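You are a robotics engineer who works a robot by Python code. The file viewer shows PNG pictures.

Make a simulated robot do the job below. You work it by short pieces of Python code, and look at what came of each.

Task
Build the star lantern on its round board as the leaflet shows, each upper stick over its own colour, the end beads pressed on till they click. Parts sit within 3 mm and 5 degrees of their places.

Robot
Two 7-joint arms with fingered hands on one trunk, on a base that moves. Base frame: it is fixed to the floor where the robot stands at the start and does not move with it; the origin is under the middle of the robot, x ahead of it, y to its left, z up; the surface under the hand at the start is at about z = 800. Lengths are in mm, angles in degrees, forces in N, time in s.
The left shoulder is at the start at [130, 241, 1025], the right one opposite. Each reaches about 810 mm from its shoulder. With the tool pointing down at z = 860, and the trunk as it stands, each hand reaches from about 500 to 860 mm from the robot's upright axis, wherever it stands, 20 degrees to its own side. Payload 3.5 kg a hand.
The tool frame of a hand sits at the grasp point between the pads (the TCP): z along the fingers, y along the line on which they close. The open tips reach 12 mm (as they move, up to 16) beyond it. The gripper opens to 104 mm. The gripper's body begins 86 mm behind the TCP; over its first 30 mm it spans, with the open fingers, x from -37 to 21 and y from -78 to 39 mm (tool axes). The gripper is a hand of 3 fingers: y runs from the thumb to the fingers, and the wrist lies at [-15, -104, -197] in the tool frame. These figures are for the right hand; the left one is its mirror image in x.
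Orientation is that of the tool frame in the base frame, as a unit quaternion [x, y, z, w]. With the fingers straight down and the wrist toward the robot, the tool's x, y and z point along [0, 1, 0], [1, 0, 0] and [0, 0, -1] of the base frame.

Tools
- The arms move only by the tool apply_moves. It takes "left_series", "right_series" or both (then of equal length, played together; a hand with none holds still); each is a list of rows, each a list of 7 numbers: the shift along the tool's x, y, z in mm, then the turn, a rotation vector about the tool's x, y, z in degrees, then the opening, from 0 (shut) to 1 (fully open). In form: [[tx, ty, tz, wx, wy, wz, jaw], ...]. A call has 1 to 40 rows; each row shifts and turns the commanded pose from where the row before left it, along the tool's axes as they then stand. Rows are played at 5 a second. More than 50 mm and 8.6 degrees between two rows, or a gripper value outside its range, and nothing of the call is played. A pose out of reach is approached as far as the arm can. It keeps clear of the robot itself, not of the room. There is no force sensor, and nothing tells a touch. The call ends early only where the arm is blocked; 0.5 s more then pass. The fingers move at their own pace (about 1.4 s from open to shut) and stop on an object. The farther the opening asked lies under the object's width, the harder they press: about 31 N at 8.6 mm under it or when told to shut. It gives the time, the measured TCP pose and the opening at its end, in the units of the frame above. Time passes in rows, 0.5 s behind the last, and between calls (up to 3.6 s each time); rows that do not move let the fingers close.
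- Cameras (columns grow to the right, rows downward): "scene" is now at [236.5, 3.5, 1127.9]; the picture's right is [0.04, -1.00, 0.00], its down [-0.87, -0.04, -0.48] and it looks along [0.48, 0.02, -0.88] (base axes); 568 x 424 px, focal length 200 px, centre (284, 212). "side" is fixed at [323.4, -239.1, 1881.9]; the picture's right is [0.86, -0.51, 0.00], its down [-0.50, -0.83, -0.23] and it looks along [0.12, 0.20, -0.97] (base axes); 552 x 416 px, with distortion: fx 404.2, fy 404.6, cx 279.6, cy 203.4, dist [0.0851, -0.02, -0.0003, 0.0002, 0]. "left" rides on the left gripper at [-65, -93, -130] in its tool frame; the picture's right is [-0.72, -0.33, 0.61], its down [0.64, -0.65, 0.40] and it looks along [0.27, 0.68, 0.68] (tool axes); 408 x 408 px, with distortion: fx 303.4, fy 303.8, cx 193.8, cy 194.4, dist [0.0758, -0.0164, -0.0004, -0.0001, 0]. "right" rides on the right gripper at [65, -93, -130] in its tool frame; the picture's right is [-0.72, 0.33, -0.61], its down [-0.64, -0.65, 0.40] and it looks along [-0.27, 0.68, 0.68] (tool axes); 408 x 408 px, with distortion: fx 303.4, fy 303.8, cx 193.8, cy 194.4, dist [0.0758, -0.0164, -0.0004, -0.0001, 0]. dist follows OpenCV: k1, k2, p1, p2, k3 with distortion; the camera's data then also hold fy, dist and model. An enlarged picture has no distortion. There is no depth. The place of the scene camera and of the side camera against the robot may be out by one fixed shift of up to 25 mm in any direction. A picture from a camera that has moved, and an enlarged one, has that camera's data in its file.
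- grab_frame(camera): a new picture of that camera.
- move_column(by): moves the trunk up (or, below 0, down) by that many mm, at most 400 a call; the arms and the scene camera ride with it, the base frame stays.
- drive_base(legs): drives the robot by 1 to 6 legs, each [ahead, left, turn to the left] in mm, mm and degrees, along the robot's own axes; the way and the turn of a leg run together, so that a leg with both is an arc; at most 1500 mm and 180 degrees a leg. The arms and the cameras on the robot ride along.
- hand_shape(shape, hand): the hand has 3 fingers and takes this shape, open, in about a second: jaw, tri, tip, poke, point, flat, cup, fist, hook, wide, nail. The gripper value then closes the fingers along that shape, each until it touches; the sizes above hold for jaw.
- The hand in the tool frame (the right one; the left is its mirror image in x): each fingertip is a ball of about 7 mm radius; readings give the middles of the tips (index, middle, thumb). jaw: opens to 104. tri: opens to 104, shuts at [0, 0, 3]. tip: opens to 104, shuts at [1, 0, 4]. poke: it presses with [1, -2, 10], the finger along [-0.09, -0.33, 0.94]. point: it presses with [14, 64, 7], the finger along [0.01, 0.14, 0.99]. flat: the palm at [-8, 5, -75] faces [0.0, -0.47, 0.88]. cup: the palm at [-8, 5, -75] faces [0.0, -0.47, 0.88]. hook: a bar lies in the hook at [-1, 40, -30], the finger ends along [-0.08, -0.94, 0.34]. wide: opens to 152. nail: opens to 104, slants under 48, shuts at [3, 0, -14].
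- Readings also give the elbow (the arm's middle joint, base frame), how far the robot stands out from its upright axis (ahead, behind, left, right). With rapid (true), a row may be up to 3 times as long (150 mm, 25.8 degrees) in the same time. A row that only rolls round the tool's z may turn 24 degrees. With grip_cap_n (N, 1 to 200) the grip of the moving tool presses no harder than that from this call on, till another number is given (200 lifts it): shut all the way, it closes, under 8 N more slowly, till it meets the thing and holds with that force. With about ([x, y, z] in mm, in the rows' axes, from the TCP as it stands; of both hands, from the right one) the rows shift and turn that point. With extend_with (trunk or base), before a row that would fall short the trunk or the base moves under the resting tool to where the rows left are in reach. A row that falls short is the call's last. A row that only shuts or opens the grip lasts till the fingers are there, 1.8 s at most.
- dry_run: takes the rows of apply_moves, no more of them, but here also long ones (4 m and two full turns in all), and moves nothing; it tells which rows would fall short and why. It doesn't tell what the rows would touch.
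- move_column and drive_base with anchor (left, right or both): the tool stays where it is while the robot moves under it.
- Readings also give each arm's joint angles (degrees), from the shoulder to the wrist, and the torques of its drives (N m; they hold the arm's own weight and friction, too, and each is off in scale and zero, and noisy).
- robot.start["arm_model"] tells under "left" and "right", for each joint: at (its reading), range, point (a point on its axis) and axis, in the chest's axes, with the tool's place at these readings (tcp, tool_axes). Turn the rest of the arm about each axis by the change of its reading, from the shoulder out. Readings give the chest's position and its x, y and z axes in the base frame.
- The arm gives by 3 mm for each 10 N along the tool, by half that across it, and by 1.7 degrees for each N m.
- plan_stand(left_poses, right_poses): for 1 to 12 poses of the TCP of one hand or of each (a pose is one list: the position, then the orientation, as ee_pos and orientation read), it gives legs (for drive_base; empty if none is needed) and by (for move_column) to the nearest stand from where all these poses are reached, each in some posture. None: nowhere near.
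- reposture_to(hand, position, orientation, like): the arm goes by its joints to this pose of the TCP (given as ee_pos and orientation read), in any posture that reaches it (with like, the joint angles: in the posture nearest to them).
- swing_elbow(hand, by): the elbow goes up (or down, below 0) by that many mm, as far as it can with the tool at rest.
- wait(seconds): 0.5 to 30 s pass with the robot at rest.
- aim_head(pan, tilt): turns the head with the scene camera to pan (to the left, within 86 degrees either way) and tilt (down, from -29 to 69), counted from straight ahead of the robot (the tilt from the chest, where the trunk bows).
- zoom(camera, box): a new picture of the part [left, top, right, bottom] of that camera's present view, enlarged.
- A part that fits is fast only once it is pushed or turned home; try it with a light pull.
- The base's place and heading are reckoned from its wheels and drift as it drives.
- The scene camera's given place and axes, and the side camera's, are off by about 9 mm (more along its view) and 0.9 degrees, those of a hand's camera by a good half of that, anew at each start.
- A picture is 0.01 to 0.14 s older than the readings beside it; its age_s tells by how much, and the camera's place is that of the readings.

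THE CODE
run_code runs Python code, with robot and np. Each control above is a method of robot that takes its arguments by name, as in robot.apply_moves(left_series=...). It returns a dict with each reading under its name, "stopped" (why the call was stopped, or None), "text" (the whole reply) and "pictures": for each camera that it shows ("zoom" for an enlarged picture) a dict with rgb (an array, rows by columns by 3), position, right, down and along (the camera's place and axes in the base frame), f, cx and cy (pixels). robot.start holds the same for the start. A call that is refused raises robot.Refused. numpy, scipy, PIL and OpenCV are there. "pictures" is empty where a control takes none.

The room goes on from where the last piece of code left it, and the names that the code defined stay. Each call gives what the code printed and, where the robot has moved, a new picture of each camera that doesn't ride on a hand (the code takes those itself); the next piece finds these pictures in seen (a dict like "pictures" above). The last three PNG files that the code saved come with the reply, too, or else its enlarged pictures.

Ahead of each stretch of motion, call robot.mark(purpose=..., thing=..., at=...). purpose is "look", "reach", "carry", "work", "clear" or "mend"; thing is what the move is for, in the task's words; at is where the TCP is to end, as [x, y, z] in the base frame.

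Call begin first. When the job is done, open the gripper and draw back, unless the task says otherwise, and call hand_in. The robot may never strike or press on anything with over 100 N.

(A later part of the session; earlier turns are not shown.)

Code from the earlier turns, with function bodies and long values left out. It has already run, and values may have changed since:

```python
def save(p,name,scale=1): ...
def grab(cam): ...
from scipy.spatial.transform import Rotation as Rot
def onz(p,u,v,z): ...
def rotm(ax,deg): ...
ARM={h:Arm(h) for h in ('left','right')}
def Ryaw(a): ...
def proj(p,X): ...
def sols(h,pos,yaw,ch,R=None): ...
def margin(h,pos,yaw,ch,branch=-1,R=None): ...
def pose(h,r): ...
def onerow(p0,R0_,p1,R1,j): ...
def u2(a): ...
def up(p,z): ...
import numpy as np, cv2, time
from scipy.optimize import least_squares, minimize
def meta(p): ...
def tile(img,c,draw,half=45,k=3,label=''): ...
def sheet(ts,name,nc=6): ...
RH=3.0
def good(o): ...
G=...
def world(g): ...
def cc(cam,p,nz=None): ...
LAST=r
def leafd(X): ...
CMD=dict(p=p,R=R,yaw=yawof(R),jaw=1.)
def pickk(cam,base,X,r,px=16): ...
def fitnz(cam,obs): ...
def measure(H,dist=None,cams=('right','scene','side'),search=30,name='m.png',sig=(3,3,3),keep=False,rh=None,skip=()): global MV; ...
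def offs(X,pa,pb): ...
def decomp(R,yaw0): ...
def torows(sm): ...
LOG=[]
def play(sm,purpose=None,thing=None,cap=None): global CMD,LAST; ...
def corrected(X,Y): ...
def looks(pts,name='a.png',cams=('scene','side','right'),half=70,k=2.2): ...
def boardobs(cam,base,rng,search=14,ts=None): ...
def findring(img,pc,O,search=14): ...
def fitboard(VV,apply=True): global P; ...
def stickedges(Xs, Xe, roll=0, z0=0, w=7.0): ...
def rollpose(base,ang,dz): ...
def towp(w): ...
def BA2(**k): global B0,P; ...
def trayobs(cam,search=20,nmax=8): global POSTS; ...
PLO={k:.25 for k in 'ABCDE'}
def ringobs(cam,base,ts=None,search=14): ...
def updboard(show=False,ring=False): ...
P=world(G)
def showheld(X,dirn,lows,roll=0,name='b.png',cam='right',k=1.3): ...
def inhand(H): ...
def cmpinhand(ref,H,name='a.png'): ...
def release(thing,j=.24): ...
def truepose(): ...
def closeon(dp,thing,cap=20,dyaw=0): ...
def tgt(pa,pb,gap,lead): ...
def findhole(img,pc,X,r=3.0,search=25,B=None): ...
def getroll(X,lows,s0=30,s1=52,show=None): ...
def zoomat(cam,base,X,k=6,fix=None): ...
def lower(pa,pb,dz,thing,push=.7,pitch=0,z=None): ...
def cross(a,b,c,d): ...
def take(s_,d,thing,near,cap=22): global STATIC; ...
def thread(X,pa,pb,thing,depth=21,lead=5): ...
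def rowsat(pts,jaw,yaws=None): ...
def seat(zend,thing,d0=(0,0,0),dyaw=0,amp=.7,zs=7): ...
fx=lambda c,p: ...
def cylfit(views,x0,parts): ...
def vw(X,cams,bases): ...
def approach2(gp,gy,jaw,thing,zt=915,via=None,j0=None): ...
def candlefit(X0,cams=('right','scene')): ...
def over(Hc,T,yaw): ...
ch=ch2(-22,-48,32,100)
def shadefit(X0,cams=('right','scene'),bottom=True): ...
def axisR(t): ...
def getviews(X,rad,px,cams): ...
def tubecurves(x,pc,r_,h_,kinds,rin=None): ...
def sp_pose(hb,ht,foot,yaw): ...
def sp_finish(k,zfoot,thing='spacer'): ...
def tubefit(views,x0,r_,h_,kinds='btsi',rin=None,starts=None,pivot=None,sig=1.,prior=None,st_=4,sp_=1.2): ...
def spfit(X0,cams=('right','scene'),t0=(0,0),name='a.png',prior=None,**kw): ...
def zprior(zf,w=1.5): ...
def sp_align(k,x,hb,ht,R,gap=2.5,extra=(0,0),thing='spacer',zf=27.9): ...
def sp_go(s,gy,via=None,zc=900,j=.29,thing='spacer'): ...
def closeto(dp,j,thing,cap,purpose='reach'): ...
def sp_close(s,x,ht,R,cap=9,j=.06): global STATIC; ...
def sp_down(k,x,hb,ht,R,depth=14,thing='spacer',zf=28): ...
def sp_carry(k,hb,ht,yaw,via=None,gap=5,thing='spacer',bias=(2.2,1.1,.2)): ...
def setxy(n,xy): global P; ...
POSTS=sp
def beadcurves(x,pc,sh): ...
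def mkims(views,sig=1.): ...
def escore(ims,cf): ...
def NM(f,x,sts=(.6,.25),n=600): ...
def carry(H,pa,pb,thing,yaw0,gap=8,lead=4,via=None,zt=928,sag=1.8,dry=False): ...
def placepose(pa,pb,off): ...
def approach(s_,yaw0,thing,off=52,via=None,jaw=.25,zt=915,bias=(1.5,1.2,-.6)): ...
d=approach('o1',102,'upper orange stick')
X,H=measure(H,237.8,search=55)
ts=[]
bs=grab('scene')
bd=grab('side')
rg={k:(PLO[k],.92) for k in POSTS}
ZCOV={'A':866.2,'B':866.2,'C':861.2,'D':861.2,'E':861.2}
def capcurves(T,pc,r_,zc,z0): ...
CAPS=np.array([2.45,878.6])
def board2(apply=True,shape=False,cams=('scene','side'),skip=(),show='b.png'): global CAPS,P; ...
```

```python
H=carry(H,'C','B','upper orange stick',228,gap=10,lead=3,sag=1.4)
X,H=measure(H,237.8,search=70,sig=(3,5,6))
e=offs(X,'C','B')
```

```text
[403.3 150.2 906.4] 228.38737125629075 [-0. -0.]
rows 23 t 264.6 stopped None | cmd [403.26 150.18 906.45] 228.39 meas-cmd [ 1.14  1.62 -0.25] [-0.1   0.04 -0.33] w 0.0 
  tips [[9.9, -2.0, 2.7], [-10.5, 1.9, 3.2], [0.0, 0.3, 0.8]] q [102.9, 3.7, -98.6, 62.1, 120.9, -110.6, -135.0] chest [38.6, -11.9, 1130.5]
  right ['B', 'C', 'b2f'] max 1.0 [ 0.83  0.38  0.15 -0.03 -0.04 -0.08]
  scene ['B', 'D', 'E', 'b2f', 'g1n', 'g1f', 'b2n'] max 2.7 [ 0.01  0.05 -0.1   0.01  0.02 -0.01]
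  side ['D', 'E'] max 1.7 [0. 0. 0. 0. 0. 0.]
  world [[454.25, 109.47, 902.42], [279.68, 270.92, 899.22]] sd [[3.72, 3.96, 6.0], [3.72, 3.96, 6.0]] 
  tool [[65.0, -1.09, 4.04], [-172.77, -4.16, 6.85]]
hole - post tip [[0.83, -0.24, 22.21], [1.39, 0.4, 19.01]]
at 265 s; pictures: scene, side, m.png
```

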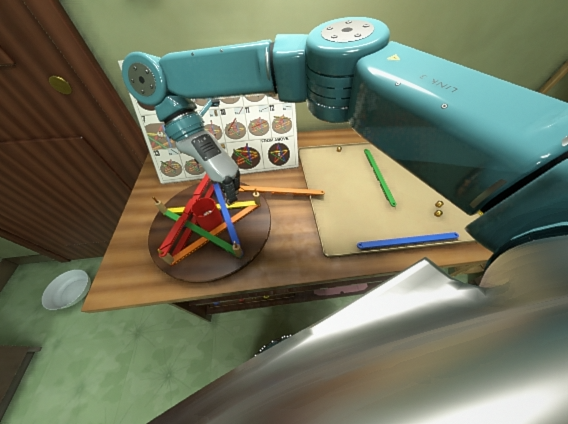

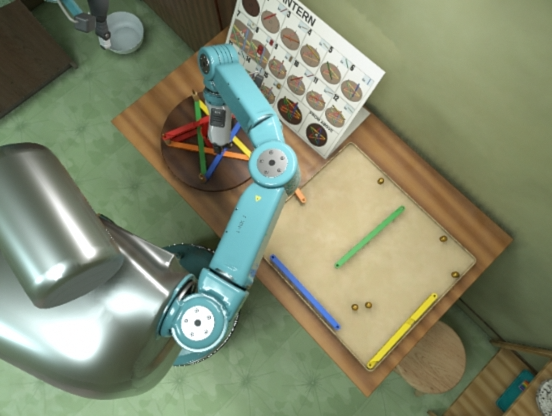

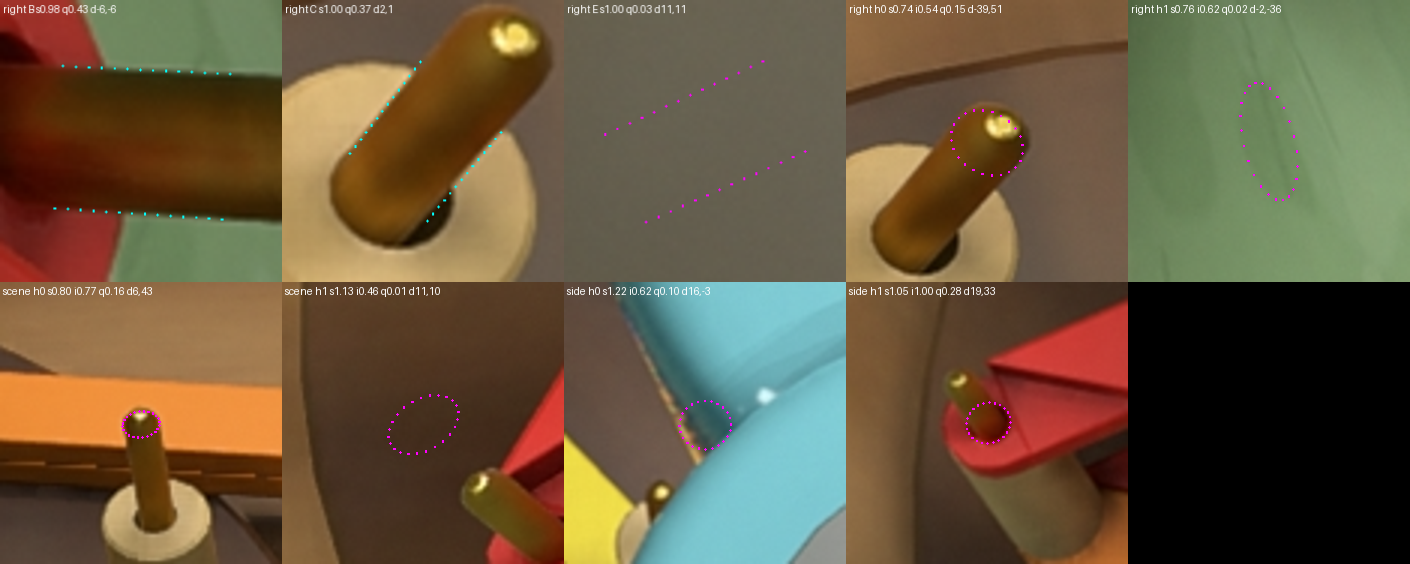

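```python
z1=robot.zoom(camera='scene',box=[225,150,345,240])['pictures']['zoom']
z2=robot.zoom(camera='side',box=[215,110,335,220])['pictures']['zoom']
br=grab('right');bl=grab('left')
save(z1['rgb'],'a.png');save(z2['rgb'],'b.png');save(np.hstack([br['rgb'],bl['rgb']]),'c.png')
print(LOG[-1] if len(LOG) else None)
```

```text
({'p': array([403.3, 150.2, 906.4]), 'R': array([[ 0.7, -0.7,  0. ],
       [-0.7, -0.7, -0. ],
       [ 0. ,  0. , -1. ]]), 'yaw': np.float64(228.38737125629072), 'jaw': np.float64(0.0), 'tilt': array([-0., -0.])}, {'stopped': None, 'text': "time: 264.6\nleft_ee_pos: [336.4, 307.7, 1248.9]\nleft_orientation: [0.486, 0.874, -0.001, 0.0]\nleft_width: 103.9\nleft_shape: jaw\nleft_fingertips: [[-6.1, 58.2, 2.8], [11.8, 59.1, 4.4], [-0.7, -58.3, 1.5]]\nleft_joint angles: [127.6, 23.7, -60.3, 90.1, 79.5, -115.0, 61.6]\nleft_joint torques: [14.23, 0.12, 3.14, -1.2, -0.38, 0.43, 0.0]\nleft_elbow: [87.9, 420.6, 1268.1]\nright_ee_pos: [404.4, 151.8, 906.2]\nright_orientation: [0.934, -0.358, 0.0, 0.001]\nright_width: 0.0\nright_shape: jaw\nright_fingertips: [[9.9, -2.0, 2.7], [-10.5, 1.9, 3.2], [0.0, 0.3, 0.8]]\nright_joint angles: [102.9, 3.7, -98.6, 62.1, 120.9, -110.6, -135.0]\nright_joint torques: [14.35, 0.03, 5.14, 0.42, 0.25, -0.35, 0.08]\nright_elbow: [434.9, -35.1, 1131.3]\nright joints allow a turn about the tool's z of: [120.0, -50.0]\ntrunk travel left (down, up): [-226.0, 528.0]\nrobot x, y, heading: [-21.9, -47.7, 31.7]\nstands out: [623.0, 240.0, 413.0, 301.0]\nchest position: [38.6, -11.9, 1130.5]\nchest axes: [[0.8319, 0.5198, -0.1944], [-0.5299, 0.8481, 0.0], [0.1648, 0.103, 0.9809]]\nhead pan, tilt: [-27.1, 53.9]", 'time': 264.6, 'left_ee_pos': [336.4, 307.7, 1248.9], 'left_orientation': [0.486, 0.874, -0.001, 0.0], 'left_width': 103.9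, 'left_shape': 'jaw', 'left_fingertips': [[-6.1, 58.2, 2.8], [11.8, 59.1, 4.4], [-0.7, -58.3, 1.5]], 'left_joint angles': [127.6, 23.7, -60.3, 90.1, 79.5, -115.0, 61.6], 'left_joint torques': [14.23, 0.12, 3.14, -1.2, -0.38, 0.43, 0.0], 'left_elbow': [87.9, 420.6, 1268.1], 'right_ee_pos': [404.4, 151.8, 906.2], 'right_orientation': [0.934, -0.358, 0.0, 0.001], 'right_width': 0.0, 'right_shape': 'jaw', 'right_fingertips': [[9.9, -2.0, 2.7], [-10.5, 1.9, 3.2], [0.0, 0.3, 0.8]], 'right_joint angles': [102.9, 3.7, -98.6, 62.1, 120.9, -110.6, -135.0], 'right_joint torques': [14.35, 0.03, 5.14, 0.42, 0.25, -0.35, 0.08], 'right_elbow': [434.9, -35.1, 1131.3], "right joints allow a turn about the tool's z of": [120.0, -50.0], 'trunk travel left (down, up)': [-226.0, 528.0], 'robot x, y, heading': [-21.9, -47.7, 31.7], 'stands out': [623.0, 240.0, 413.0, 301.0], 'chest position': [38.6, -11.9, 1130.5], 'chest axes': [[0.8319, 0.5198, -0.1944], [-0.5299, 0.8481, 0.0], [0.1648, 0.103, 0.9809]], 'head pan, tilt': [-27.1, 53.9]})
at 265 s; pictures: a.png, b.png, c.png
```

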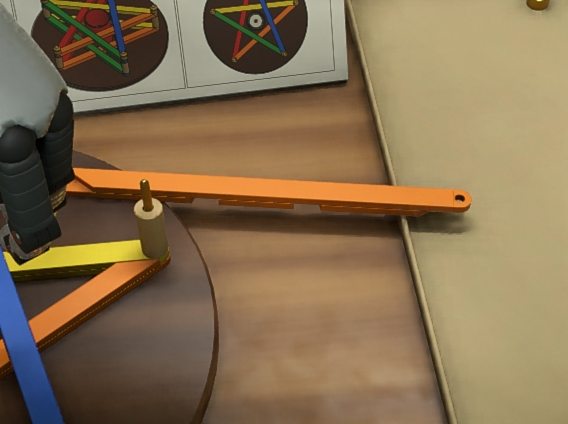

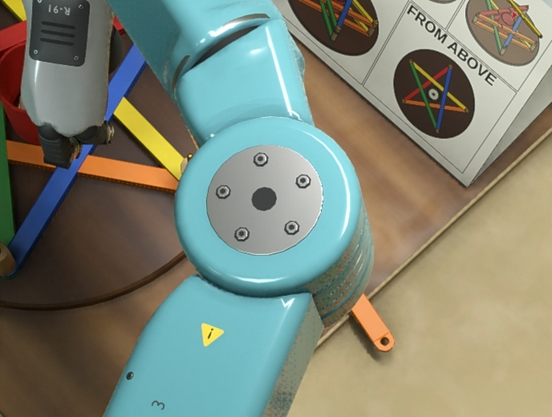

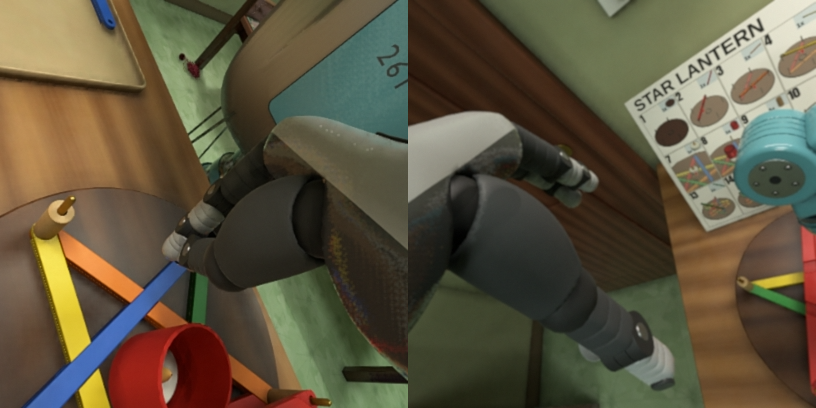

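```python
print([a for a in dir(ARM['left']) if not a.startswith('_')])
print(ch)
print(onz(cc('scene',z1),460,198,824),onz(cc('side',z2),384,341,824))
print(onz(cc('scene',z1),80,172,826))
```

```text
['A', 'P', 'R', 'fk', 'ik', 'q0', 'rng', 't']
fk (q)
ik (p, R, q, n=60, center=0.0)
(array([  36.2,   -9.9, 1129.5]), array([[ 0.8, -0.5,  0.2],
       [ 0.5,  0.8,  0.1],
       [-0.2,  0. ,  1. ]]))
[506.9 -61.1 824. ] [506.6 -60.7 824. ]
[506.8 163.7 826. ]
at 265 s; pictures: none, as the robot has not moved
```

```python
chn=(np.array(LAST['chest position']),np.array(LAST['chest axes']).T)
print('left pick',[ (y,round(float(margin('left',[507,58,824],y,chn)[0]))) for y in (0,180)], margin('left',[507,58,824],0,chn)[1])
def handposes(M,hd,roll,pitch):
    # left tool: yaw hd, pitched about its x, rolled about y so that z points to the right
    RL=Ryaw(hd)@rotm([1,0,0],pitch)@rotm([0,1,0],-roll)
    RR=RL@rotm([0,1,0],180)
    return np.array(M,float),RL,np.array(M)+RR@[52,0,-7.5],RR
print(handposes([500,0,1000],0,90,0)[1].round(2))
out=[]
rs=np.random.RandomState(1)
import time;t0=time.time()
for i in range(2500):
    M=np.array([rs.uniform(380,640),rs.uniform(-260,200),rs.uniform(980,1180)]);hd=rs.uniform(-30,80);roll=rs.uniform(55,125);pt=rs.uniform(-50,30)
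    pl,RL,pr,RR=handposes(M,hd,roll,pt)
    a=margin('left',pl,0,chn,branch=0,R=RL)
    if a[0]<15: continue
    b=margin('right',pr,0,chn,branch=0,R=RR)
    if b[0]<15: continue
    out.append((min(a[0],b[0]),M,hd,roll,pt,a[1][0],b[1][0]))
    if time.time()-t0>50: break
out.sort(key=lambda t:-t[0]);print(len(out),i)
for o_ in out[:25]: print(round(o_[0]),o_[1].round(),np.round(o_[2:5]),o_[5].round(),o_[6].round())
```

```text
left pick [(0, 12), (180, -1)] (array([ 83.2, -11.4, -89.4,  72. ,  41.1, -66.7,  58.5]), array([ 208.4,  274. , 1037.4]))
[[ 0.  1.  0.]
 [ 0.  0. -1.]
 [-1.  0. -0.]]
505 2499
52 [489. 198. 988.] [ 37.  86. -43.] [ 72.  29. -89.  90.  80.  36.  35.] [ 75.  48. -90.  92.  46.  50.  82.]
45 [ 514.  160. 1016.] [ -2.  57. -49.] [ 84.  22. -88.  77.  25.  27.  85.] [ 61.  48. -81.  95.  61.  66.  55.]
44 [ 544.  191. 1155.] [ 20. 105.  12.] [101.  25. -92.  87.  75.   6. 124.] [  90.   42.  -47.  100. -106.   56.  -78.]
44 [510. 195. 983.] [18. 55. -1.] [  95.   27.  -90.   91. -103.   24. -105.] [  75.   46. -100.  100.   93.   58.   83.]
43 [ 540.  177. 1170.] [ 31. 119.   1.] [  91.   20.  -88.   92.  -58.  -32. -116.] [  98.   40.  -49.   93.  -94.   62. -105.]
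42 [ 574.  193. 1028.] [32. 61. -5.] [ 99.  19. -91.  85.  44. -25. 115.] [ 83.  46. -96.  80.  63.  49. 123.]
41 [ 563.  174. 1132.] [ 13. 109.  17.] [ 105.   18. -103.   76. -120.  -18.  -30.] [  89.   42.  -46.   99. -109.   63.  -74.]
40 [ 565.  167. 1033.] [ 25.  80. -32.] [ 85.  17. -91.  76.  75.  21.  60.] [ 81.  55. -89.  93.  58.  43.  89.]
40 [ 519.  190. 1009.] [50. 71. 26.] [ 71.  19. -59. 104.  36. -61. 132.] [  52.   29.  -23.   84.  -70.   53. -119.]
40 [ 565.  178. 1173.] [ 40. 101. -30.] [ 95.  17. -92.  82. 107.  32.  46.] [ 69.  38. -25.  93. 111. -41.  22.]
40 [506. 169. 981.] [ 61. 101. -46.] [ 65.  17. -90.  84.  88.  54.  16.] [ 67.  44. -66.  76.   3.  62. 117.]
40 [ 557.  150. 1157.] [ 39.  75. -18.] [ 91.  17. -71.  98.  15. -39. 129.] [ 54.  24.  -5.  90. 115. -51.  30.]
40 [ 556.  119. 1063.] [24. 91. 25.] [  94.   17.  -86.   88. -124.   17.  -41.] [ 56.  47. -22. 104. -94.  53. -88.]
40 [ 537.  196. 1135.] [  7.  61. -35.] [107.  25. -96.  79.  22.  16. 119.] [ 48.  36. -36. 104.  46.  20.  80.]
39 [ 573.  192. 1063.] [ 28. 103.  -9.] [ 84.  16. -89.  72.  73.  24.  93.] [  63.   41.  -34.  100.  -99.   36. -120.]
39 [ 508.   76. 1074.] [ 20.  65. -49.] [ 75.  16. -76. 102. -33. -20. 133.] [ 81.  65. -96. 101.  54.  70.  82.]
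39 [ 573.  155. 1119.] [ 35.  64. -18.] [102.  16. -85.  93.  24. -36. 128.] [ 94.  52. -97.  83.  56.  52. 127.]
39 [ 564.  152. 1046.] [ 28. 101.  -2.] [ 84.  16. -91.  80. 100.  20.  69.] [  55.   44.  -26.  104.  -95.   40. -117.]
39 [ 579.  193. 1176.] [ 19. 119.   8.] [ 96.  16. -91.  73.  80.  22. 121.] [113.  40. -71.  84. -92.  56. -92.]
39 [ 560.  164. 1118.] [  7.  58. -23.] [100.  18. -81.  76. 117. -20.  21.] [  94.   54. -104.  105.   96.   59.   69.]
38 [ 592.  164. 1163.] [ 32.  73. -23.] [100.  15. -81.  83.  18. -18. 130.] [103.  53. -98.  84.  54.  43. 123.]
38 [ 538.   96. 1103.] [ 21.  74. -42.] [ 92.  16. -90.  91. 117.  20.  11.] [  94.   68. -102.  106.   63.   54.   82.]
38 [ 534.  178. 1052.] [28. 83. -1.] [ 79.  25. -73.  94.  37. -16. 118.] [  48.   41.  -27.  106.  -87.   24. -119.]
38 [ 572.  191. 1062.] [ 38. 120.  12.] [ 81.  15. -92.  83. 123.  38.  65.] [ 97.  38. -66.  76. 106. -56.  54.]
38 [ 509.  177. 1170.] [ 23. 105.  10.] [ 106.   30.  -96.  101.  -40.  -15. -121.] [  92.   45.  -47.  106. -103.   56.  -77.]
at 265 s; pictures: none, as the robot has not moved
```

```python
from scipy.spatial.transform import Slerp
from scipy.interpolate import BSpline
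def gpath(ctrl,keys,vmax=1.,acc=.33,vend=.15,n=600,dmm=44.,ddeg=8.):
    """ctrl rows: x,y,z,s,jaw ; s indexes the key rotations"""
    C_=np.array(ctrl,float);k=min(2,len(C_)-1);t=np.r_[[0]*k,np.linspace(0,1,len(C_)-k+1),[1]*k]
    S=BSpline(t,C_,k)(np.linspace(0,1,n));sl=Slerp(np.arange(len(keys)),Rot.from_matrix(np.array(keys)))
    Rr=sl(np.clip(S[:,3],0,len(keys)-1))
    dl=np.maximum(np.linalg.norm(np.diff(S[:,:3],axis=0),axis=1)/dmm,np.degrees((Rr[:-1].inv()*Rr[1:]).magnitude())/ddeg)+1e-7
    L_=np.r_[0,np.cumsum(dl)];v=np.minimum(vmax,np.minimum(np.sqrt(.1**2+2*acc*L_),np.sqrt(vend**2*.3+2*acc*.7*(L_[-1]-L_))))
    T_=np.r_[0,np.cumsum(dl/((v[1:]+v[:-1])/2))];N=max(1,int(np.ceil(T_[-1])));u=np.interp(np.linspace(0,T_[-1],N+1)[1:],T_,np.arange(n))
    So=np.array([np.interp(u,np.arange(n),S[:,j]) for j in range(5)]).T
    return [(s[:3],R_,float(np.clip(s[4],0,1))) for s,R_ in zip(So,sl(np.clip(So[:,3],0,len(keys)-1)).as_matrix())]
def grows(p0,R0_,poses):
    rows=[]
    for p1,R1,j in poses: rows.append([float(v) for v in onerow(p0,R0_,p1,R1,j)]);p0,R0_=np.array(p1),R1
    return rows
pL,RL_=pose('left',LAST);CL=dict(p=pL,R=RL_,jaw=1.)
def simq(h,poses,q):
    c,Rc=chn;out=[]
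    for p,R_,j in poses:
        Q,E,Ec=sols(h,p,0,chn,R_)
        if not len(Q): return out+[None]
        a=ARM[h];m=np.minimum(Q-a.rng[:,0],a.rng[:,1]-Q).min(1)
        i=np.argmin(np.linalg.norm(Q-q,axis=1)-.3*np.minimum(m,25));out.append((Q[i],m[i],np.abs(Q[i]-q).max(),E[i]));q=Q[i]
    return out
def rightto(pr,RR,back=110):
    sb=pr-RR[:,2]*back;c=CMD['p']
    keys=[CMD['R'],Ryaw(150),Ryaw(85)@rotm([0,1,0],20),RR]
    return gpath([np.r_[c,0,0],np.r_[c+[0,0,60],.15,.1],np.r_[450,70,1010,1.5,.3],np.r_[sb,3,.3]],keys)
res_=[]
for M in ([510,60,1040],[530,90,1040],[500,100,1040],[540,50,1060]):
  for hd in (10,25,40):
    for roll in (75,90):
      for pt in (-40,-20,0):
        pl,RL,pr,RR=handposes(M,hd,roll,pt)
        ps=rightto(pr,RR);ps+=[(pr-RR[:,2]*b,RR,.3) for b in (70,35,0)]
        s1=simq('right',ps,np.array(LAST['right_joint angles']))
        pp=gpath([[507,58,824,0,0],[507,58,960,0,0],np.r_[pl,1,0]],[Ryaw(0),RL])
        s2=simq('left',pp,np.array([83.2,-11.4,-89.4,72,41.1,-66.7,58.5]))
        if s1[-1] is None or s2[-1] is None: continue
        res_.append((M,hd,roll,pt,len(ps),round(s1[-1][1]),round(max(s[2] for s in s1)),round(s2[-1][1]),round(min(s[1] for s in s2)),round(max(s[2] for s in s2)),s1[-1][0].round(),s2[-1][0].round()))
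res_.sort(key=lambda r:max(r[6],r[9])-.3*min(r[5],r[7]))
for r_ in res_[:20]: print(r_)
```

```text
([530, 90, 1040], 40, 90, 0, 35, 17, 12, 24, 12, 6, array([ 57.,  64., -42., 102., 147., -33.,  19.]), array([ 48.,   1., -50., 102.,   2., -37., 117.]))
([500, 100, 1040], 40, 75, 0, 37, 15, 13, 28, 12, 5, array([ 36.,  53., -23., 107., 149., -31.,  18.]), array([ 54.,   5., -51., 112.,  11., -58., 109.]))
([500, 100, 1040], 40, 90, 0, 35, 17, 14, 29, 12, 6, array([ 57.,  66., -44., 110., 147., -26.,  21.]), array([ 46.,   6., -51., 110.,   1., -39., 119.]))
([530, 90, 1040], 40, 75, -20, 36, 10, 12, 27, 12, 7, array([ 35.,  42., -15.,  93., 154., -49.,  -7.]), array([ 54.,   4., -57., 104.,  -6., -41., 106.]))
([530, 90, 1040], 40, 75, 0, 37, 10, 12, 25, 12, 5, array([ 41.,  54., -26.,  99., 154., -36.,  13.]), array([ 59.,   2., -54., 104.,  11., -54., 111.]))
([540, 50, 1060], 40, 90, 0, 35, 10, 13, 18, 12, 7, array([ 55.,  70., -38., 102., 154., -38.,  17.]), array([ 52.,  -5., -55.,  99.,  -4., -41., 123.]))
([500, 100, 1040], 40, 75, -40, 36, 8, 14, 31, 12, 9, array([ 33.,  34., -12.,  92., 156., -59., -28.]), array([ 46.,   8., -55., 108., -22., -26., 100.]))
([540, 50, 1060], 40, 75, 0, 37, 11, 15, 19, 12, 6, array([ 36.,  57., -17.,  99., 153., -42.,  18.]), array([ 63.,  -4., -57., 101.,   8., -58., 116.]))
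([530, 90, 1040], 40, 90, -20, 34, 15, 17, 21, 12, 7, array([ 39.,  54., -22., 102., 149., -38.,  -5.]), array([ 43.,  -2., -47.,  97.,  -2., -18.,  97.]))
([500, 100, 1040], 40, 75, -20, 36, 8, 15, 32, 12, 7, array([ 32.,  44., -17., 101., 156., -43.,  -9.]), array([ 53.,   9., -57., 112.,  -6., -44., 108.]))
([510, 60, 1040], 40, 75, 0, 37, 11, 17, 25, 12, 6, array([ 30.,  57., -16., 106., 153., -37.,  15.]), array([ 60.,   2., -59., 109.,   6., -59., 118.]))
([510, 60, 1040], 40, 90, 0, 35, 17, 19, 22, 12, 7, array([ 43.,  68., -29., 109., 147., -34.,  20.]), array([ 46.,  -1., -54., 107.,  -5., -41., 121.]))
([540, 50, 1060], 40, 90, -20, 34, 15, 19, 15, 12, 7, array([ 35.,  56., -12., 102., 149., -44.,  -1.]), array([ 44.,  -8., -49.,  95.,  -9., -22., 101.]))
([530, 90, 1040], 40, 75, -40, 36, 5, 17, 25, 12, 9, array([ 38.,  35., -14.,  84., 159., -63., -29.]), array([ 48.,   2., -54., 100., -23., -23., 100.]))
([500, 100, 1040], 40, 90, -20, 34, 15, 20, 27, 12, 7, array([ 37.,  55., -23., 109., 149., -32.,  -5.]), array([ 40.,   4., -47., 105.,  -3., -21., 100.]))
([540, 50, 1060], 40, 75, -40, 36, 8, 18, 22, 12, 10, array([ 36.,  36.,  -5.,  86., 156., -67., -21.]), array([ 55.,  -1., -61.,  97., -29., -30., 110.]))
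([510, 60, 1040], 40, 75, -40, 36, 9, 19, 24, 12, 9, array([ 30.,  35.,  -5.,  92., 155., -64., -24.]), array([ 46.,   1., -57., 104., -28., -28., 102.]))
([530, 90, 1040], 25, 75, 0, 37, 24, 24, 27, 12, 5, array([ 27.,  56., -17., 115., 140., -14.,  23.]), array([ 60.,   4., -48.,  97.,  40., -45.,  85.]))
([510, 60, 1040], 40, 90, -20, 34, 16, 22, 19, 12, 7, array([ 28.,  56., -11., 108., 148., -39.,  -3.]), array([ 38.,  -4., -48., 102.,  -7., -22.,  97.]))
([530, 90, 1040], 25, 75, -20, 36, 14, 22, 28, 12, 6, array([ 23.,  42.,  -8., 109., 150., -28., -10.]), array([ 56.,   5., -50.,  97.,  34., -28.,  72.]))
at 265 s; pictures: none, as the robot has not moved
```

```python
res_=[]
for M in ([520,80,1030],[530,100,1010],[500,100,1030]):
  for hd in (35,45,55,65):
    for roll in (80,90,100):
      for pt in (0,12,25):
        pl,RL,pr,RR=handposes(M,hd,roll,pt)
        ps=rightto(pr,RR);ps+=[(pr-RR[:,2]*b,RR,.3) for b in (70,35,0)]
        s1=simq('right',ps,np.array(LAST['right_joint angles']))
        pp=gpath([[507,58,824,0,0],[507,58,960,0,0],np.r_[pl,1,0]],[Ryaw(0),RL])
        s2=simq('left',pp,np.array([83.2,-11.4,-89.4,72,41.1,-66.7,58.5]))
        if s1[-1] is None or s2[-1] is None: continue
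        res_.append((M,hd,roll,pt,len(ps),round(s1[-1][1]),round(max(s[2] for s in s1)),round(s2[-1][1]),round(min(s[1] for s in s2)),round(max(s[2] for s in s2)),s1[-1][0].round(),s2[-1][0].round()))
res_.sort(key=lambda r:max(r[6],r[9])-.7*min(r[5],r[7]))
for r_ in res_[:10]:
    print(r_)
    pl,RL,pr,RR=handposes(*r_[:4])
    ps=rightto(pr,RR)[2::3]+[(pr-RR[:,2]*110,RR,.3),(pr,RR,.3)]
    ps+=gpath([np.r_[pr,0,0],np.r_[pr-RR[:,2]*60,.3,0],[460,60,990,1.5,0],[404,155,950,3,0],[404,155,906,3,0]],[RR,Ryaw(85)@rotm([0,1,0],20),Ryaw(150),Ryaw(228)])[1::2]
    print('   R',len(ps),robot.dry_run(right_series=grows(CMD['p'],CMD['R'],ps))['text'][:200])
    pp=gpath([np.r_[CL['p'],0,1],[450,150,1100,.7,.3],[507,58,950,1,.3],[507,58,824,1,.3]],[CL['R'],Ryaw(0)])+gpath([[507,58,824,0,0],[507,58,960,0,0],np.r_[pl,1,0]],[Ryaw(0),RL])
    print('   L',len(pp),robot.dry_run(left_series=grows(CL['p'],CL['R'],pp))['text'][:200])
```

```text
([500, 100, 1030], 35, 100, 25, 36, 28, 8, 24, 12, 6, array([110.,  66., -99., 107., 136., -29.,  58.]), array([ 42.,   1., -44., 110.,  16., -46., 125.]))
   R 29 every row is in reach
right fingertips at the last pose, as now bent (base frame): [[410.0, 154.0, 912.0], [396.0, 161.0, 910.0], [403.0, 158.0, 914.0]]
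   L 34 left hand would fall short: row 5, 6, 7, 8, 9, 10, 11, 12, 13, 14, 15, 16 (row 5: the arm would meet the other arm; short by 8.0 mm and 1.0 degrees; another posture of the arm reaches the last pose; w
([500, 100, 1030], 35, 100, 12, 35, 31, 9, 25, 12, 5, array([ 98.,  70., -87., 113., 133., -22.,  48.]), array([ 39.,   2., -45., 107.,  14., -34., 115.]))
   R 28 every row is in reach
right fingertips at the last pose, as now bent (base frame): [[410.0, 155.0, 903.0], [396.0, 162.0, 902.0], [402.0, 159.0, 906.0]]
   L 34 left hand would fall short: row 5, 6, 7, 8, 9, 10, 11, 12, 13, 14, 15, 16 (row 5: the arm would meet the other arm; short by 8.0 mm and 1.0 degrees; another posture of the arm reaches the last pose; w
([500, 100, 1030], 45, 90, 25, 36, 27, 9, 25, 12, 6, array([ 78.,  62., -62.,  99., 137., -42.,  51.]), array([ 48.,   2., -50., 113.,   8., -61., 134.]))
   R 29 every row is in reach
right fingertips at the last pose, as now bent (base frame): [[410.0, 154.0, 912.0], [396.0, 161.0, 910.0], [403.0, 158.0, 914.0]]
   L 34 left hand would fall short: row 5, 6, 7, 8, 9, 10, 11, 12, 13, 14, 15, 16 (row 5: the arm would meet the other arm; short by 8.0 mm and 1.0 degrees; another posture of the arm reaches the last pose; w
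([530, 100, 1010], 35, 90, 25, 37, 37, 8, 23, 12, 5, array([ 70.,  64., -57., 101., 127., -34.,  59.]), array([ 49.,   0., -45., 100.,  26., -50., 116.]))
   R 30 every row is in reach
right fingertips at the last pose, as now bent (base frame): [[409.0, 154.0, 904.0], [396.0, 161.0, 902.0], [402.0, 158.0, 906.0]]
   L 33 left hand would fall short: row 5, 6, 7, 8, 9, 10, 11, 12, 13, 14, 15, 16 (row 5: the arm would meet the other arm; short by 8.0 mm and 1.0 degrees; another posture of the arm reaches the last pose; w
([530, 100, 1010], 35, 100, 12, 35, 27, 7, 21, 12, 5, array([ 88.,  67., -78., 105., 137., -26.,  40.]), array([ 39.,  -2., -43.,  98.,  18., -29., 107.]))
   R 28 every row is in reach
right fingertips at the last pose, as now bent (base frame): [[410.0, 154.0, 904.0], [396.0, 161.0, 902.0], [402.0, 158.0, 906.0]]
   L 34 left hand would fall short: row 5, 6, 7, 8, 9, 10, 11, 12, 13, 14, 15, 16 (row 5: the arm would meet the other arm; short by 8.0 mm and 1.0 degrees; the last pose is in reach with the trunk moved by 1
([500, 100, 1030], 35, 90, 25, 37, 34, 10, 25, 12, 5, array([ 75.,  68., -61., 110., 124., -29.,  67.]), array([ 47.,   2., -43., 109.,  25., -56., 117.]))
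   R 30 every row is in reach
right fingertips at the last pose, as now bent (base frame): [[410.0, 154.0, 904.0], [396.0, 161.0, 902.0], [402.0, 158.0, 906.0]]
   L 33 left hand would fall short: row 5, 6, 7, 8, 9, 10, 11, 12, 13, 14, 15, 16 (row 5: the arm would meet the other arm; short by 8.0 mm and 1.0 degrees; another posture of the arm reaches the last pose; w
([530, 100, 1010], 35, 80, 25, 38, 28, 9, 23, 12, 5, array([ 58.,  64., -49., 104., 136., -26.,  53.]), array([ 55.,   0., -44.,  99.,  33., -59., 109.]))
   R 30 every row is in reach
right fingertips at the last pose, as now bent (base frame): [[410.0, 154.0, 912.0], [396.0, 161.0, 910.0], [403.0, 158.0, 914.0]]
   L 32 left hand would fall short: row 5, 6, 7, 8, 9, 10, 11, 12, 13, 14, 15, 16 (row 5: the arm would meet the other arm; short by 8.0 mm and 1.0 degrees; the last pose is in reach with the trunk moved by 1
([500, 100, 1030], 35, 80, 25, 38, 32, 12, 27, 12, 5, array([ 61.,  68., -52., 112., 131., -21.,  62.]), array([ 56.,   4., -45., 107.,  33., -64., 114.]))
   R 30 every row is in reach
right fingertips at the last pose, as now bent (base frame): [[410.0, 154.0, 912.0], [396.0, 161.0, 910.0], [403.0, 158.0, 914.0]]
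   L 32 left hand would fall short: row 5, 6, 7, 8, 9, 10, 11, 12, 13, 14, 15, 16 (row 5: the arm would meet the other arm; short by 8.0 mm and 1.0 degrees; the last pose is in reach with the trunk moved by 5
([530, 100, 1010], 35, 100, 25, 36, 26, 8, 21, 12, 6, array([100.,  64., -90.,  99., 138., -33.,  52.]), array([ 42.,  -2., -43., 101.,  18., -41., 119.]))
   R 29 every row is in reach
right fingertips at the last pose, as now bent (base frame): [[410.0, 154.0, 912.0], [396.0, 161.0, 910.0], [403.0, 158.0, 914.0]]
   L 34 left hand would fall short: row 5, 6, 7, 8, 9, 10, 11, 12, 13, 14, 15, 16 (row 5: the arm would meet the other arm; short by 8.0 mm and 1.0 degrees; the last pose is in reach with the trunk moved by 5
([520, 80, 1030], 35, 80, 25, 38, 22, 9, 23, 12, 5, array([ 62.,  71., -53., 108., 142., -25.,  51.]), array([ 58.,  -0., -47., 102.,  31., -62., 115.]))
   R 30 every row is in reach
right fingertips at the last pose, as now bent (base frame): [[410.0, 154.0, 912.0], [396.0, 161.0, 910.0], [403.0, 158.0, 914.0]]
   L 32 left hand would fall short: row 5, 6, 7, 8, 9, 10, 11, 12, 13, 14, 15, 16 (row 5: the arm would meet the other arm; short by 8.0 mm and 1.0 degrees; another posture of the arm reaches the last pose; w
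at 265 s; pictures: scene, side
```

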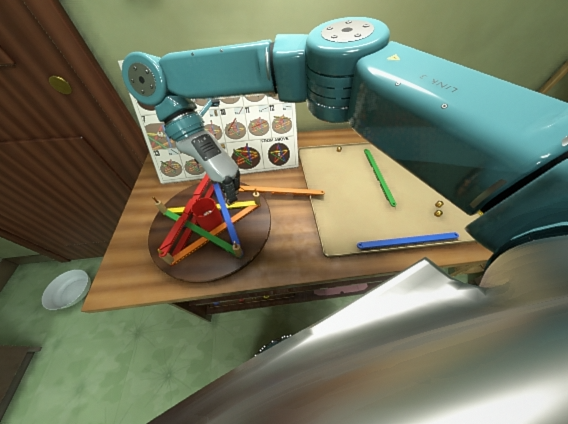

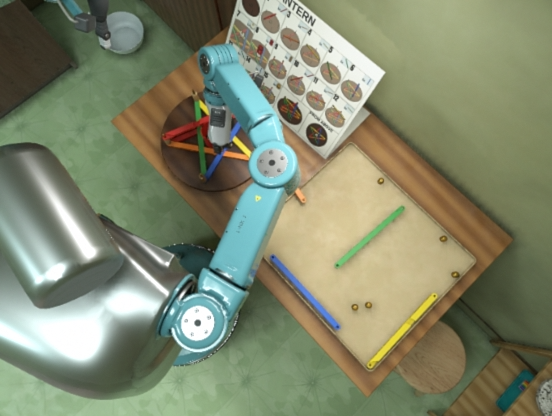

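```python
def handpts(h,p,R):
    s=1 if h=='right' else -1
    L_=np.array([[0,25,10],[0,-25,10],[-28*s,39,-86],[24*s,39,-86],[-37*s,-78,-100],[21*s,-78,-100],[-15*s,-104,-197],[65*s,-93,-130],[90*s,-110,-140]])
    return p+L_@R.T
def gcheck(h,poses,held=None):
    d=[];zz=[]
    for p,R_,j in poses:
        X=handpts(h,p,R_)
        if held is not None: X=np.vstack([X,p+np.outer(np.linspace(*held,8),R_[:,0])])
        d.append(min(np.min(leafd(x[None])) for x in X));zz.append(X[:,2].min())
    return round(float(min(d)),1),round(float(min(zz)),1)
def gplay(right=None,left=None,purpose='mend',thing='upper orange stick',cap=None,dry=False,delay=(0,0)):
    global LAST
    kw={};n=max(len(right or [])+delay[0],len(left or [])+delay[1])
    for h,ps,C_,dl in (('right',right,CMD,delay[0]),('left',left,CL,delay[1])):
        if ps is None: continue
        ps=[(C_['p'],C_['R'],float(C_['jaw']))]*dl+list(ps);ps=ps+[ps[-1]]*(n-len(ps));kw[h+'_series']=grows(C_['p'],C_['R'],ps)
    assert n<=40,n
    r=robot.dry_run(**kw);ok='every row is in reach' in r['text'] and 'short' not in r['text']
    if dry or not ok: print('DRY',n,r['text'][:500]);return ok
    robot.mark(purpose=purpose,thing=thing,at=[float(v) for v in (right or left)[-1][0]])
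    if cap: kw['grip_cap_n']=cap
    r=robot.apply_moves(**kw);LAST=r
    for h,ps,C_ in (('right',right,CMD),('left',left,CL)):
        if ps is None: continue
        C_['p']=np.array(ps[-1][0]);C_['R']=ps[-1][1];C_['jaw']=ps[-1][2]
        p,R_=pose(h,r)
        with np.printoptions(precision=2): print(h,'rows',n,'t',r['time'],'stopped',r['stopped'],'cmd',C_['p'],'meas-cmd',p-C_['p'],np.degrees(Rot.from_matrix(R_@C_['R'].T).as_rotvec()),'w',r[h+'_width'],'\n  tips',r[h+'_fingertips'],'q',r[h+'_joint angles'],'elbow',r[h+'_elbow'])
    return r
pl,RL,pr,RR=handposes([530,100,1025],35,90,25)
ps=rightto(pr,RR,back=120);print(len(ps),gcheck('right',ps),ps[-1][0])
r=gplay(right=ps)
```

```text
34 (78.2, 905.4) [ 621.1    8.2 1072.1]
right rows 34 t 272.6 stopped None cmd [ 621.13    8.16 1072.13] meas-cmd [ 2.47  0.84 -1.23] [ 0.31  0.03 -0.27] w 29.2 
  tips [[5.3, 21.9, 4.0], [-10.6, 24.1, 4.2], [-1.1, -23.0, 3.4]] q [80.4, 71.5, -67.8, 83.4, 153.0, -50.1, 35.1] elbow [428.7, -379.4, 1097.1]
at 273 s; pictures: scene, side
```

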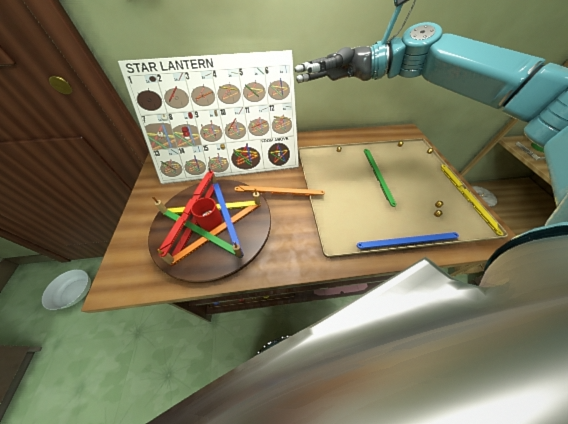

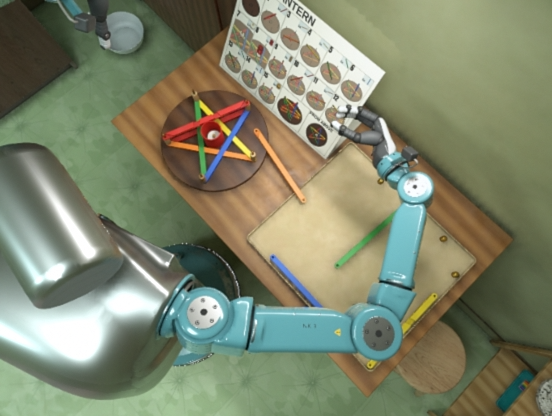

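```python
def findholes(X0,cams=('scene','side'),search=30,B=None,name='m.png',nzs=None):
    out=[];ts=[];bs={c:grab(c) for c in cams};nzs=nzs or {}
    if 'scene' in cams and 'scene' not in nzs:
        o=trayobs('scene');nzs['scene']=fitnz('scene',o)[0] if len(o)>=2 else None
    for X in X0:
        obs=[]
        for cam in cams:
            f=lambda c,p:cc(c,p,nzs.get(c))
            z=zoomat(cam,bs[cam],X,k=pickk(cam,bs[cam],X,3,12),fix=f)
            if z is None: continue
            d=findhole(z['rgb'],f(cam,z),X,RH,search,B=B);g=good(('hole','x',meta(z),d))
            ts.append(tile(z['rgb'],d['uv'],[(d['uv']+d['E'][::2],(0,255,255) if g else (255,0,255))],half=60,k=2,label='%s q%.2f d%d,%d'%(cam,d['sc'],*d['d'])))
            if g: obs.append((f(cam,z),d['uv']))
        s=least_squares(lambda x:np.r_[np.concatenate([proj(pc,x)[0]-uv for pc,uv in obs]+[[]]),(x-X)/10],X)
        out.append(s.x);print(len(obs),s.x.round(2),np.abs(s.fun).max().round(2))
    sheet(ts,name,6);return np.array(out)
XO=findholes(np.array([[506.8,-61,824.],[505,176.5,821]]),search=40)
print(np.linalg.norm(XO[0]-XO[1]))
x=board2()
print(P['At'],P['Ct'])
z1=robot.zoom(camera='scene',box=[228,160,332,225])['pictures']['zoom'];save(z1['rgb'],'a.png')
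```

```text
1 [506.9 -61.2 824. ] 0.02
2 [502.1 176.8 821.3] 0.29
238.0693894485213
scene nz [-0.1 -0.   0.   0.   0.  -0. ] ['g1f', 'g1n', 'b2f', 'b2n', 'y2f', 'y2n']
board2 [ 0.02 -0.07] deg -0.02 [  2.27 878.89]
[514.5 243.3 880.2] [453.4 109.6 880.2]
at 273 s; pictures: m.png, b.png, a.png
```

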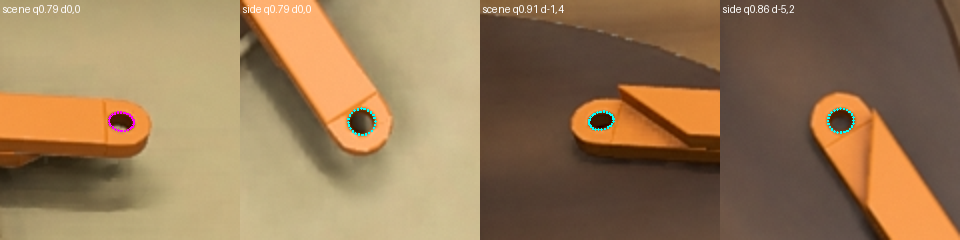

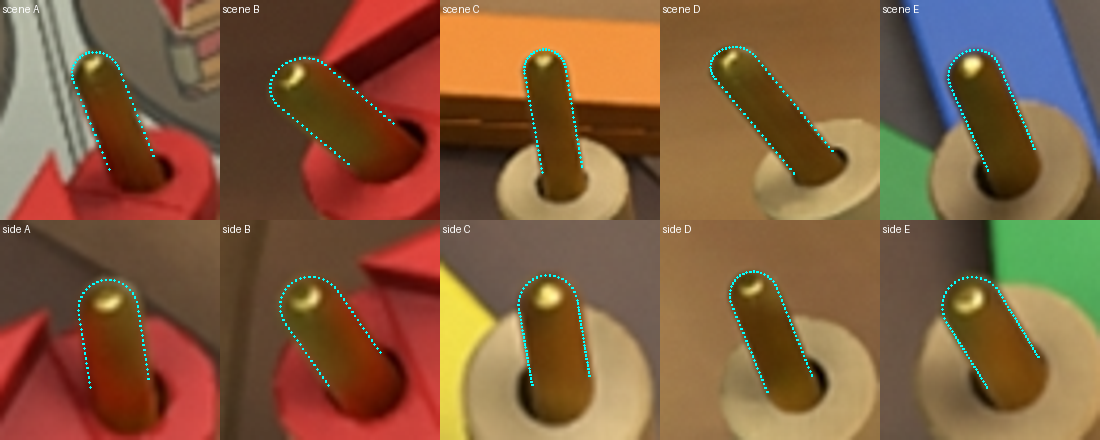

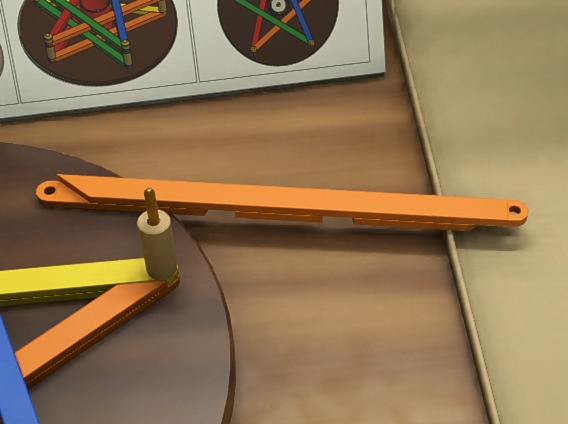

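```python
dS=XO[1]-XO[0];yl=np.degrees(np.arctan2(dS[1],dS[0]))-90;MC=up((XO[0]+XO[1])/2,820.15)
gl=up(MC,824.3)-2.5*u2(yl+90);RLp=Ryaw(yl);print(gl,yl)
pp=gpath([np.r_[CL['p'],0,1],[420,190,1130,.6,.6],np.r_[up(gl,960),1,.3],np.r_[up(gl,880),1,.3],np.r_[gl,1,.3]],[CL['R'],RLp],vend=.12)
print(len(pp),gcheck('left',pp))
r=gplay(left=pp)
def lefttrue(pts=None):
    b=grab('left');print('left cam',b['position'],'reading',pose('left',LAST)[0])
    return b
XL=findholes(np.array([XO[0],XO[1]]),cams=('left',),search=40)
print(XL-XO)
looks([MC],cams=('left','scene','side'),half=130,k=1.7)
```

```text
[504.6  55.3 824.3] 1.1515003950176208
16 (67.9, 814.3)
left rows 16 t 276.3 stopped None cmd [504.59  55.26 824.3 ] meas-cmd [ 0.71  2.34 -1.3 ] [-0.08  0.08  0.15] w 30.7 
  tips [[-5.9, 21.8, 3.3], [10.8, 22.3, 3.9], [0.3, -23.5, 3.2]] q [85.9, -12.1, -93.3, 71.6, 43.4, -65.4, 62.7] elbow [212.9, 273.5, 1051.0]
1 [508.1 -58.4 823.7] 0.29
1 [504.4 176.9 823. ] 0.23
[[ 1.1  2.9 -0.3]
 [ 2.3  0.1  1.8]]
at 276 s; pictures: scene, side, m.png, a.png
```

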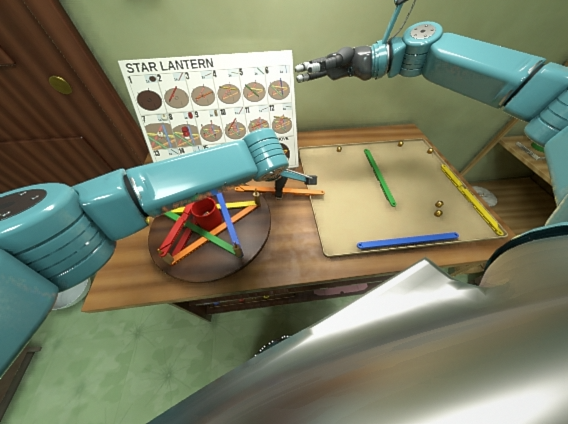

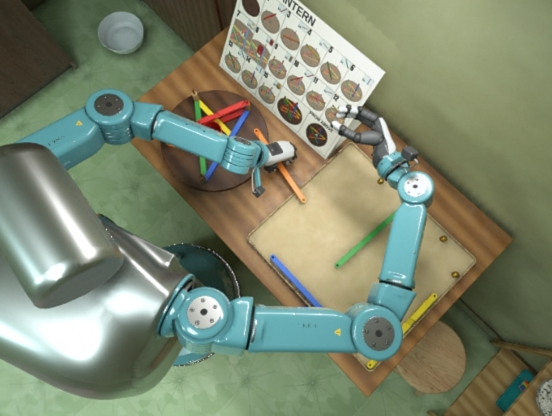

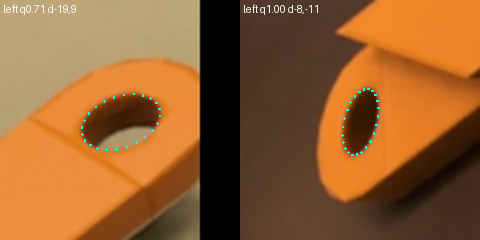

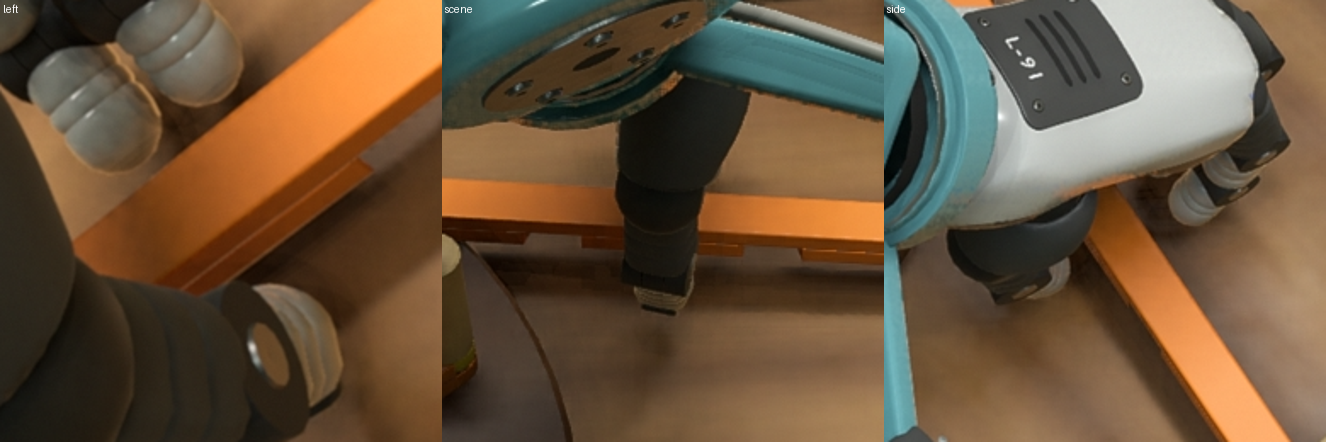

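```python
def camshift(cam,Xs,B=None,search=40):
    b=grab(cam);obs=[]
    for X in Xs:
        z=zoomat(cam,b,X,k=pickk(cam,b,X,3,12))
        if z is None: continue
        d=findhole(z['rgb'],cc(cam,z),X,RH,search,B=B)
        if good(('hole','x',meta(z),d)): obs.append((cc(cam,z),d['uv'],X))
    s=least_squares(lambda t:np.r_[np.concatenate([proj(pc,X-t)[0]-uv for pc,uv,X in obs]),t/5],np.zeros(3))
    return s.x,len(obs),np.abs(s.fun).max(),b
t_,n_,e_,b=camshift('left',XO);print(t_,n_,e_)
pc_=np.array(b['position']);RLc=pose('left',LAST)[1];pcam=pc_-RLc@np.array([-65,-93,-130.]);print('tcp by picture',pcam,'reading',pose('left',LAST)[0],'true',pcam+t_,'want',gl)
tp=pcam+t_;T_=tp+np.array([[-6,22,4],[11,22,4],[0,-23,3.]])@RLc.T
ts=[]
for cam in ('left','scene','side'):
    bb=grab(cam);nzc=np.r_[t_,0,0,0] if cam=='left' else None;f=lambda c,p:cc(c,p,nzc);z=zoomat(cam,bb,MC,k=3 if cam=='left' else 7,fix=f);pc=f(cam,z);cur=[]
    for c_ in T_:
        v=pc['position']-c_;v/=np.linalg.norm(v);e1=np.cross([0,0,1.],v);e1/=np.linalg.norm(e1);e2=np.cross(v,e1);a=np.linspace(0,6.28,30)[:,None]
        cur.append((proj(pc,c_+7*(np.cos(a)*e1+np.sin(a)*e2)),(0,255,255)))
    ts.append(tile(z['rgb'],proj(pc,MC)[0],cur,half=190 if cam=='left' else 120,k=230/(190 if cam=='left' else 120)))
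sheet(ts,'a.png')
```

```text
[-2.5 -2.5  0.7] 2 4.524240562377145
tcp by picture [506.3  58.1 823.3] reading [505.3  57.6 823. ] true [503.8  55.6 824. ] want [504.6  55.3 824.3]
at 276 s; pictures: a.png
```

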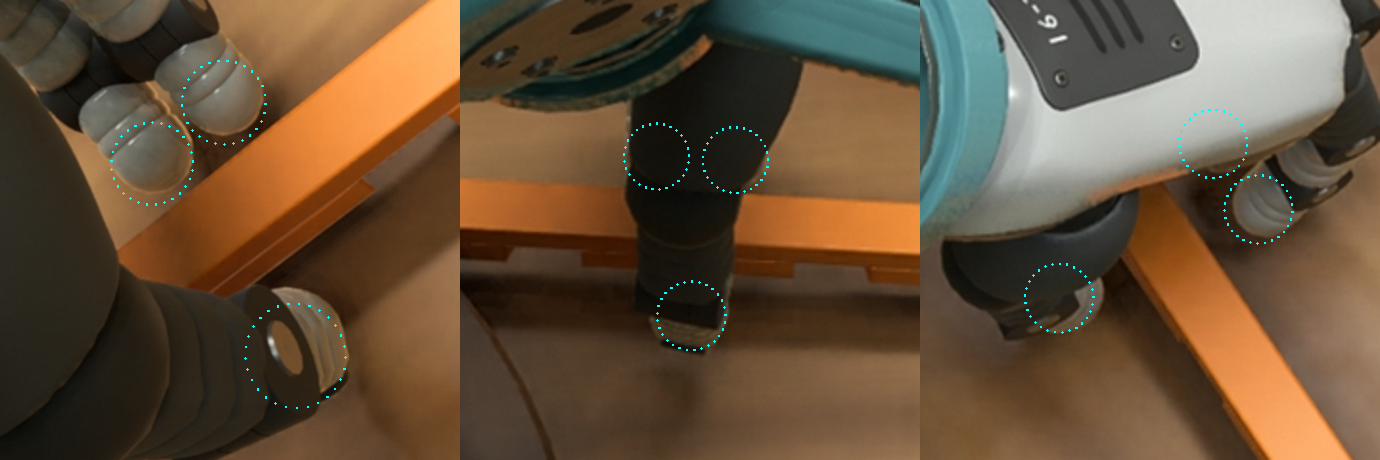

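```python
r=gplay(left=[(CL['p'],CL['R'],0.)]*2,cap=18)
XO2=findholes(XO,search=40);print(XO2-XO)
looks([MC],cams=('left','scene','side'),half=130,k=1.7)
```

```text
left rows 2 t 278.0 stopped None cmd [504.59  55.26 824.3 ] meas-cmd [ 0.71  2.34 -1.2 ] [-0.08  0.08  0.31] w 7.6 
  tips [[-6.5, 9.9, 3.1], [10.1, 11.2, 4.2], [0.8, -12.6, 2.7]] q [85.9, -12.1, -93.3, 71.7, 43.4, -65.4, 62.7] elbow [212.9, 273.5, 1051.0]
1 [508.3 -61.5 824.2] 0.13
2 [501.4 176.6 821.7] 0.07
[[ 1.3 -0.2  0.2]
 [-0.7 -0.2  0.4]]
at 278 s; pictures: scene, side, m.png, a.png
```

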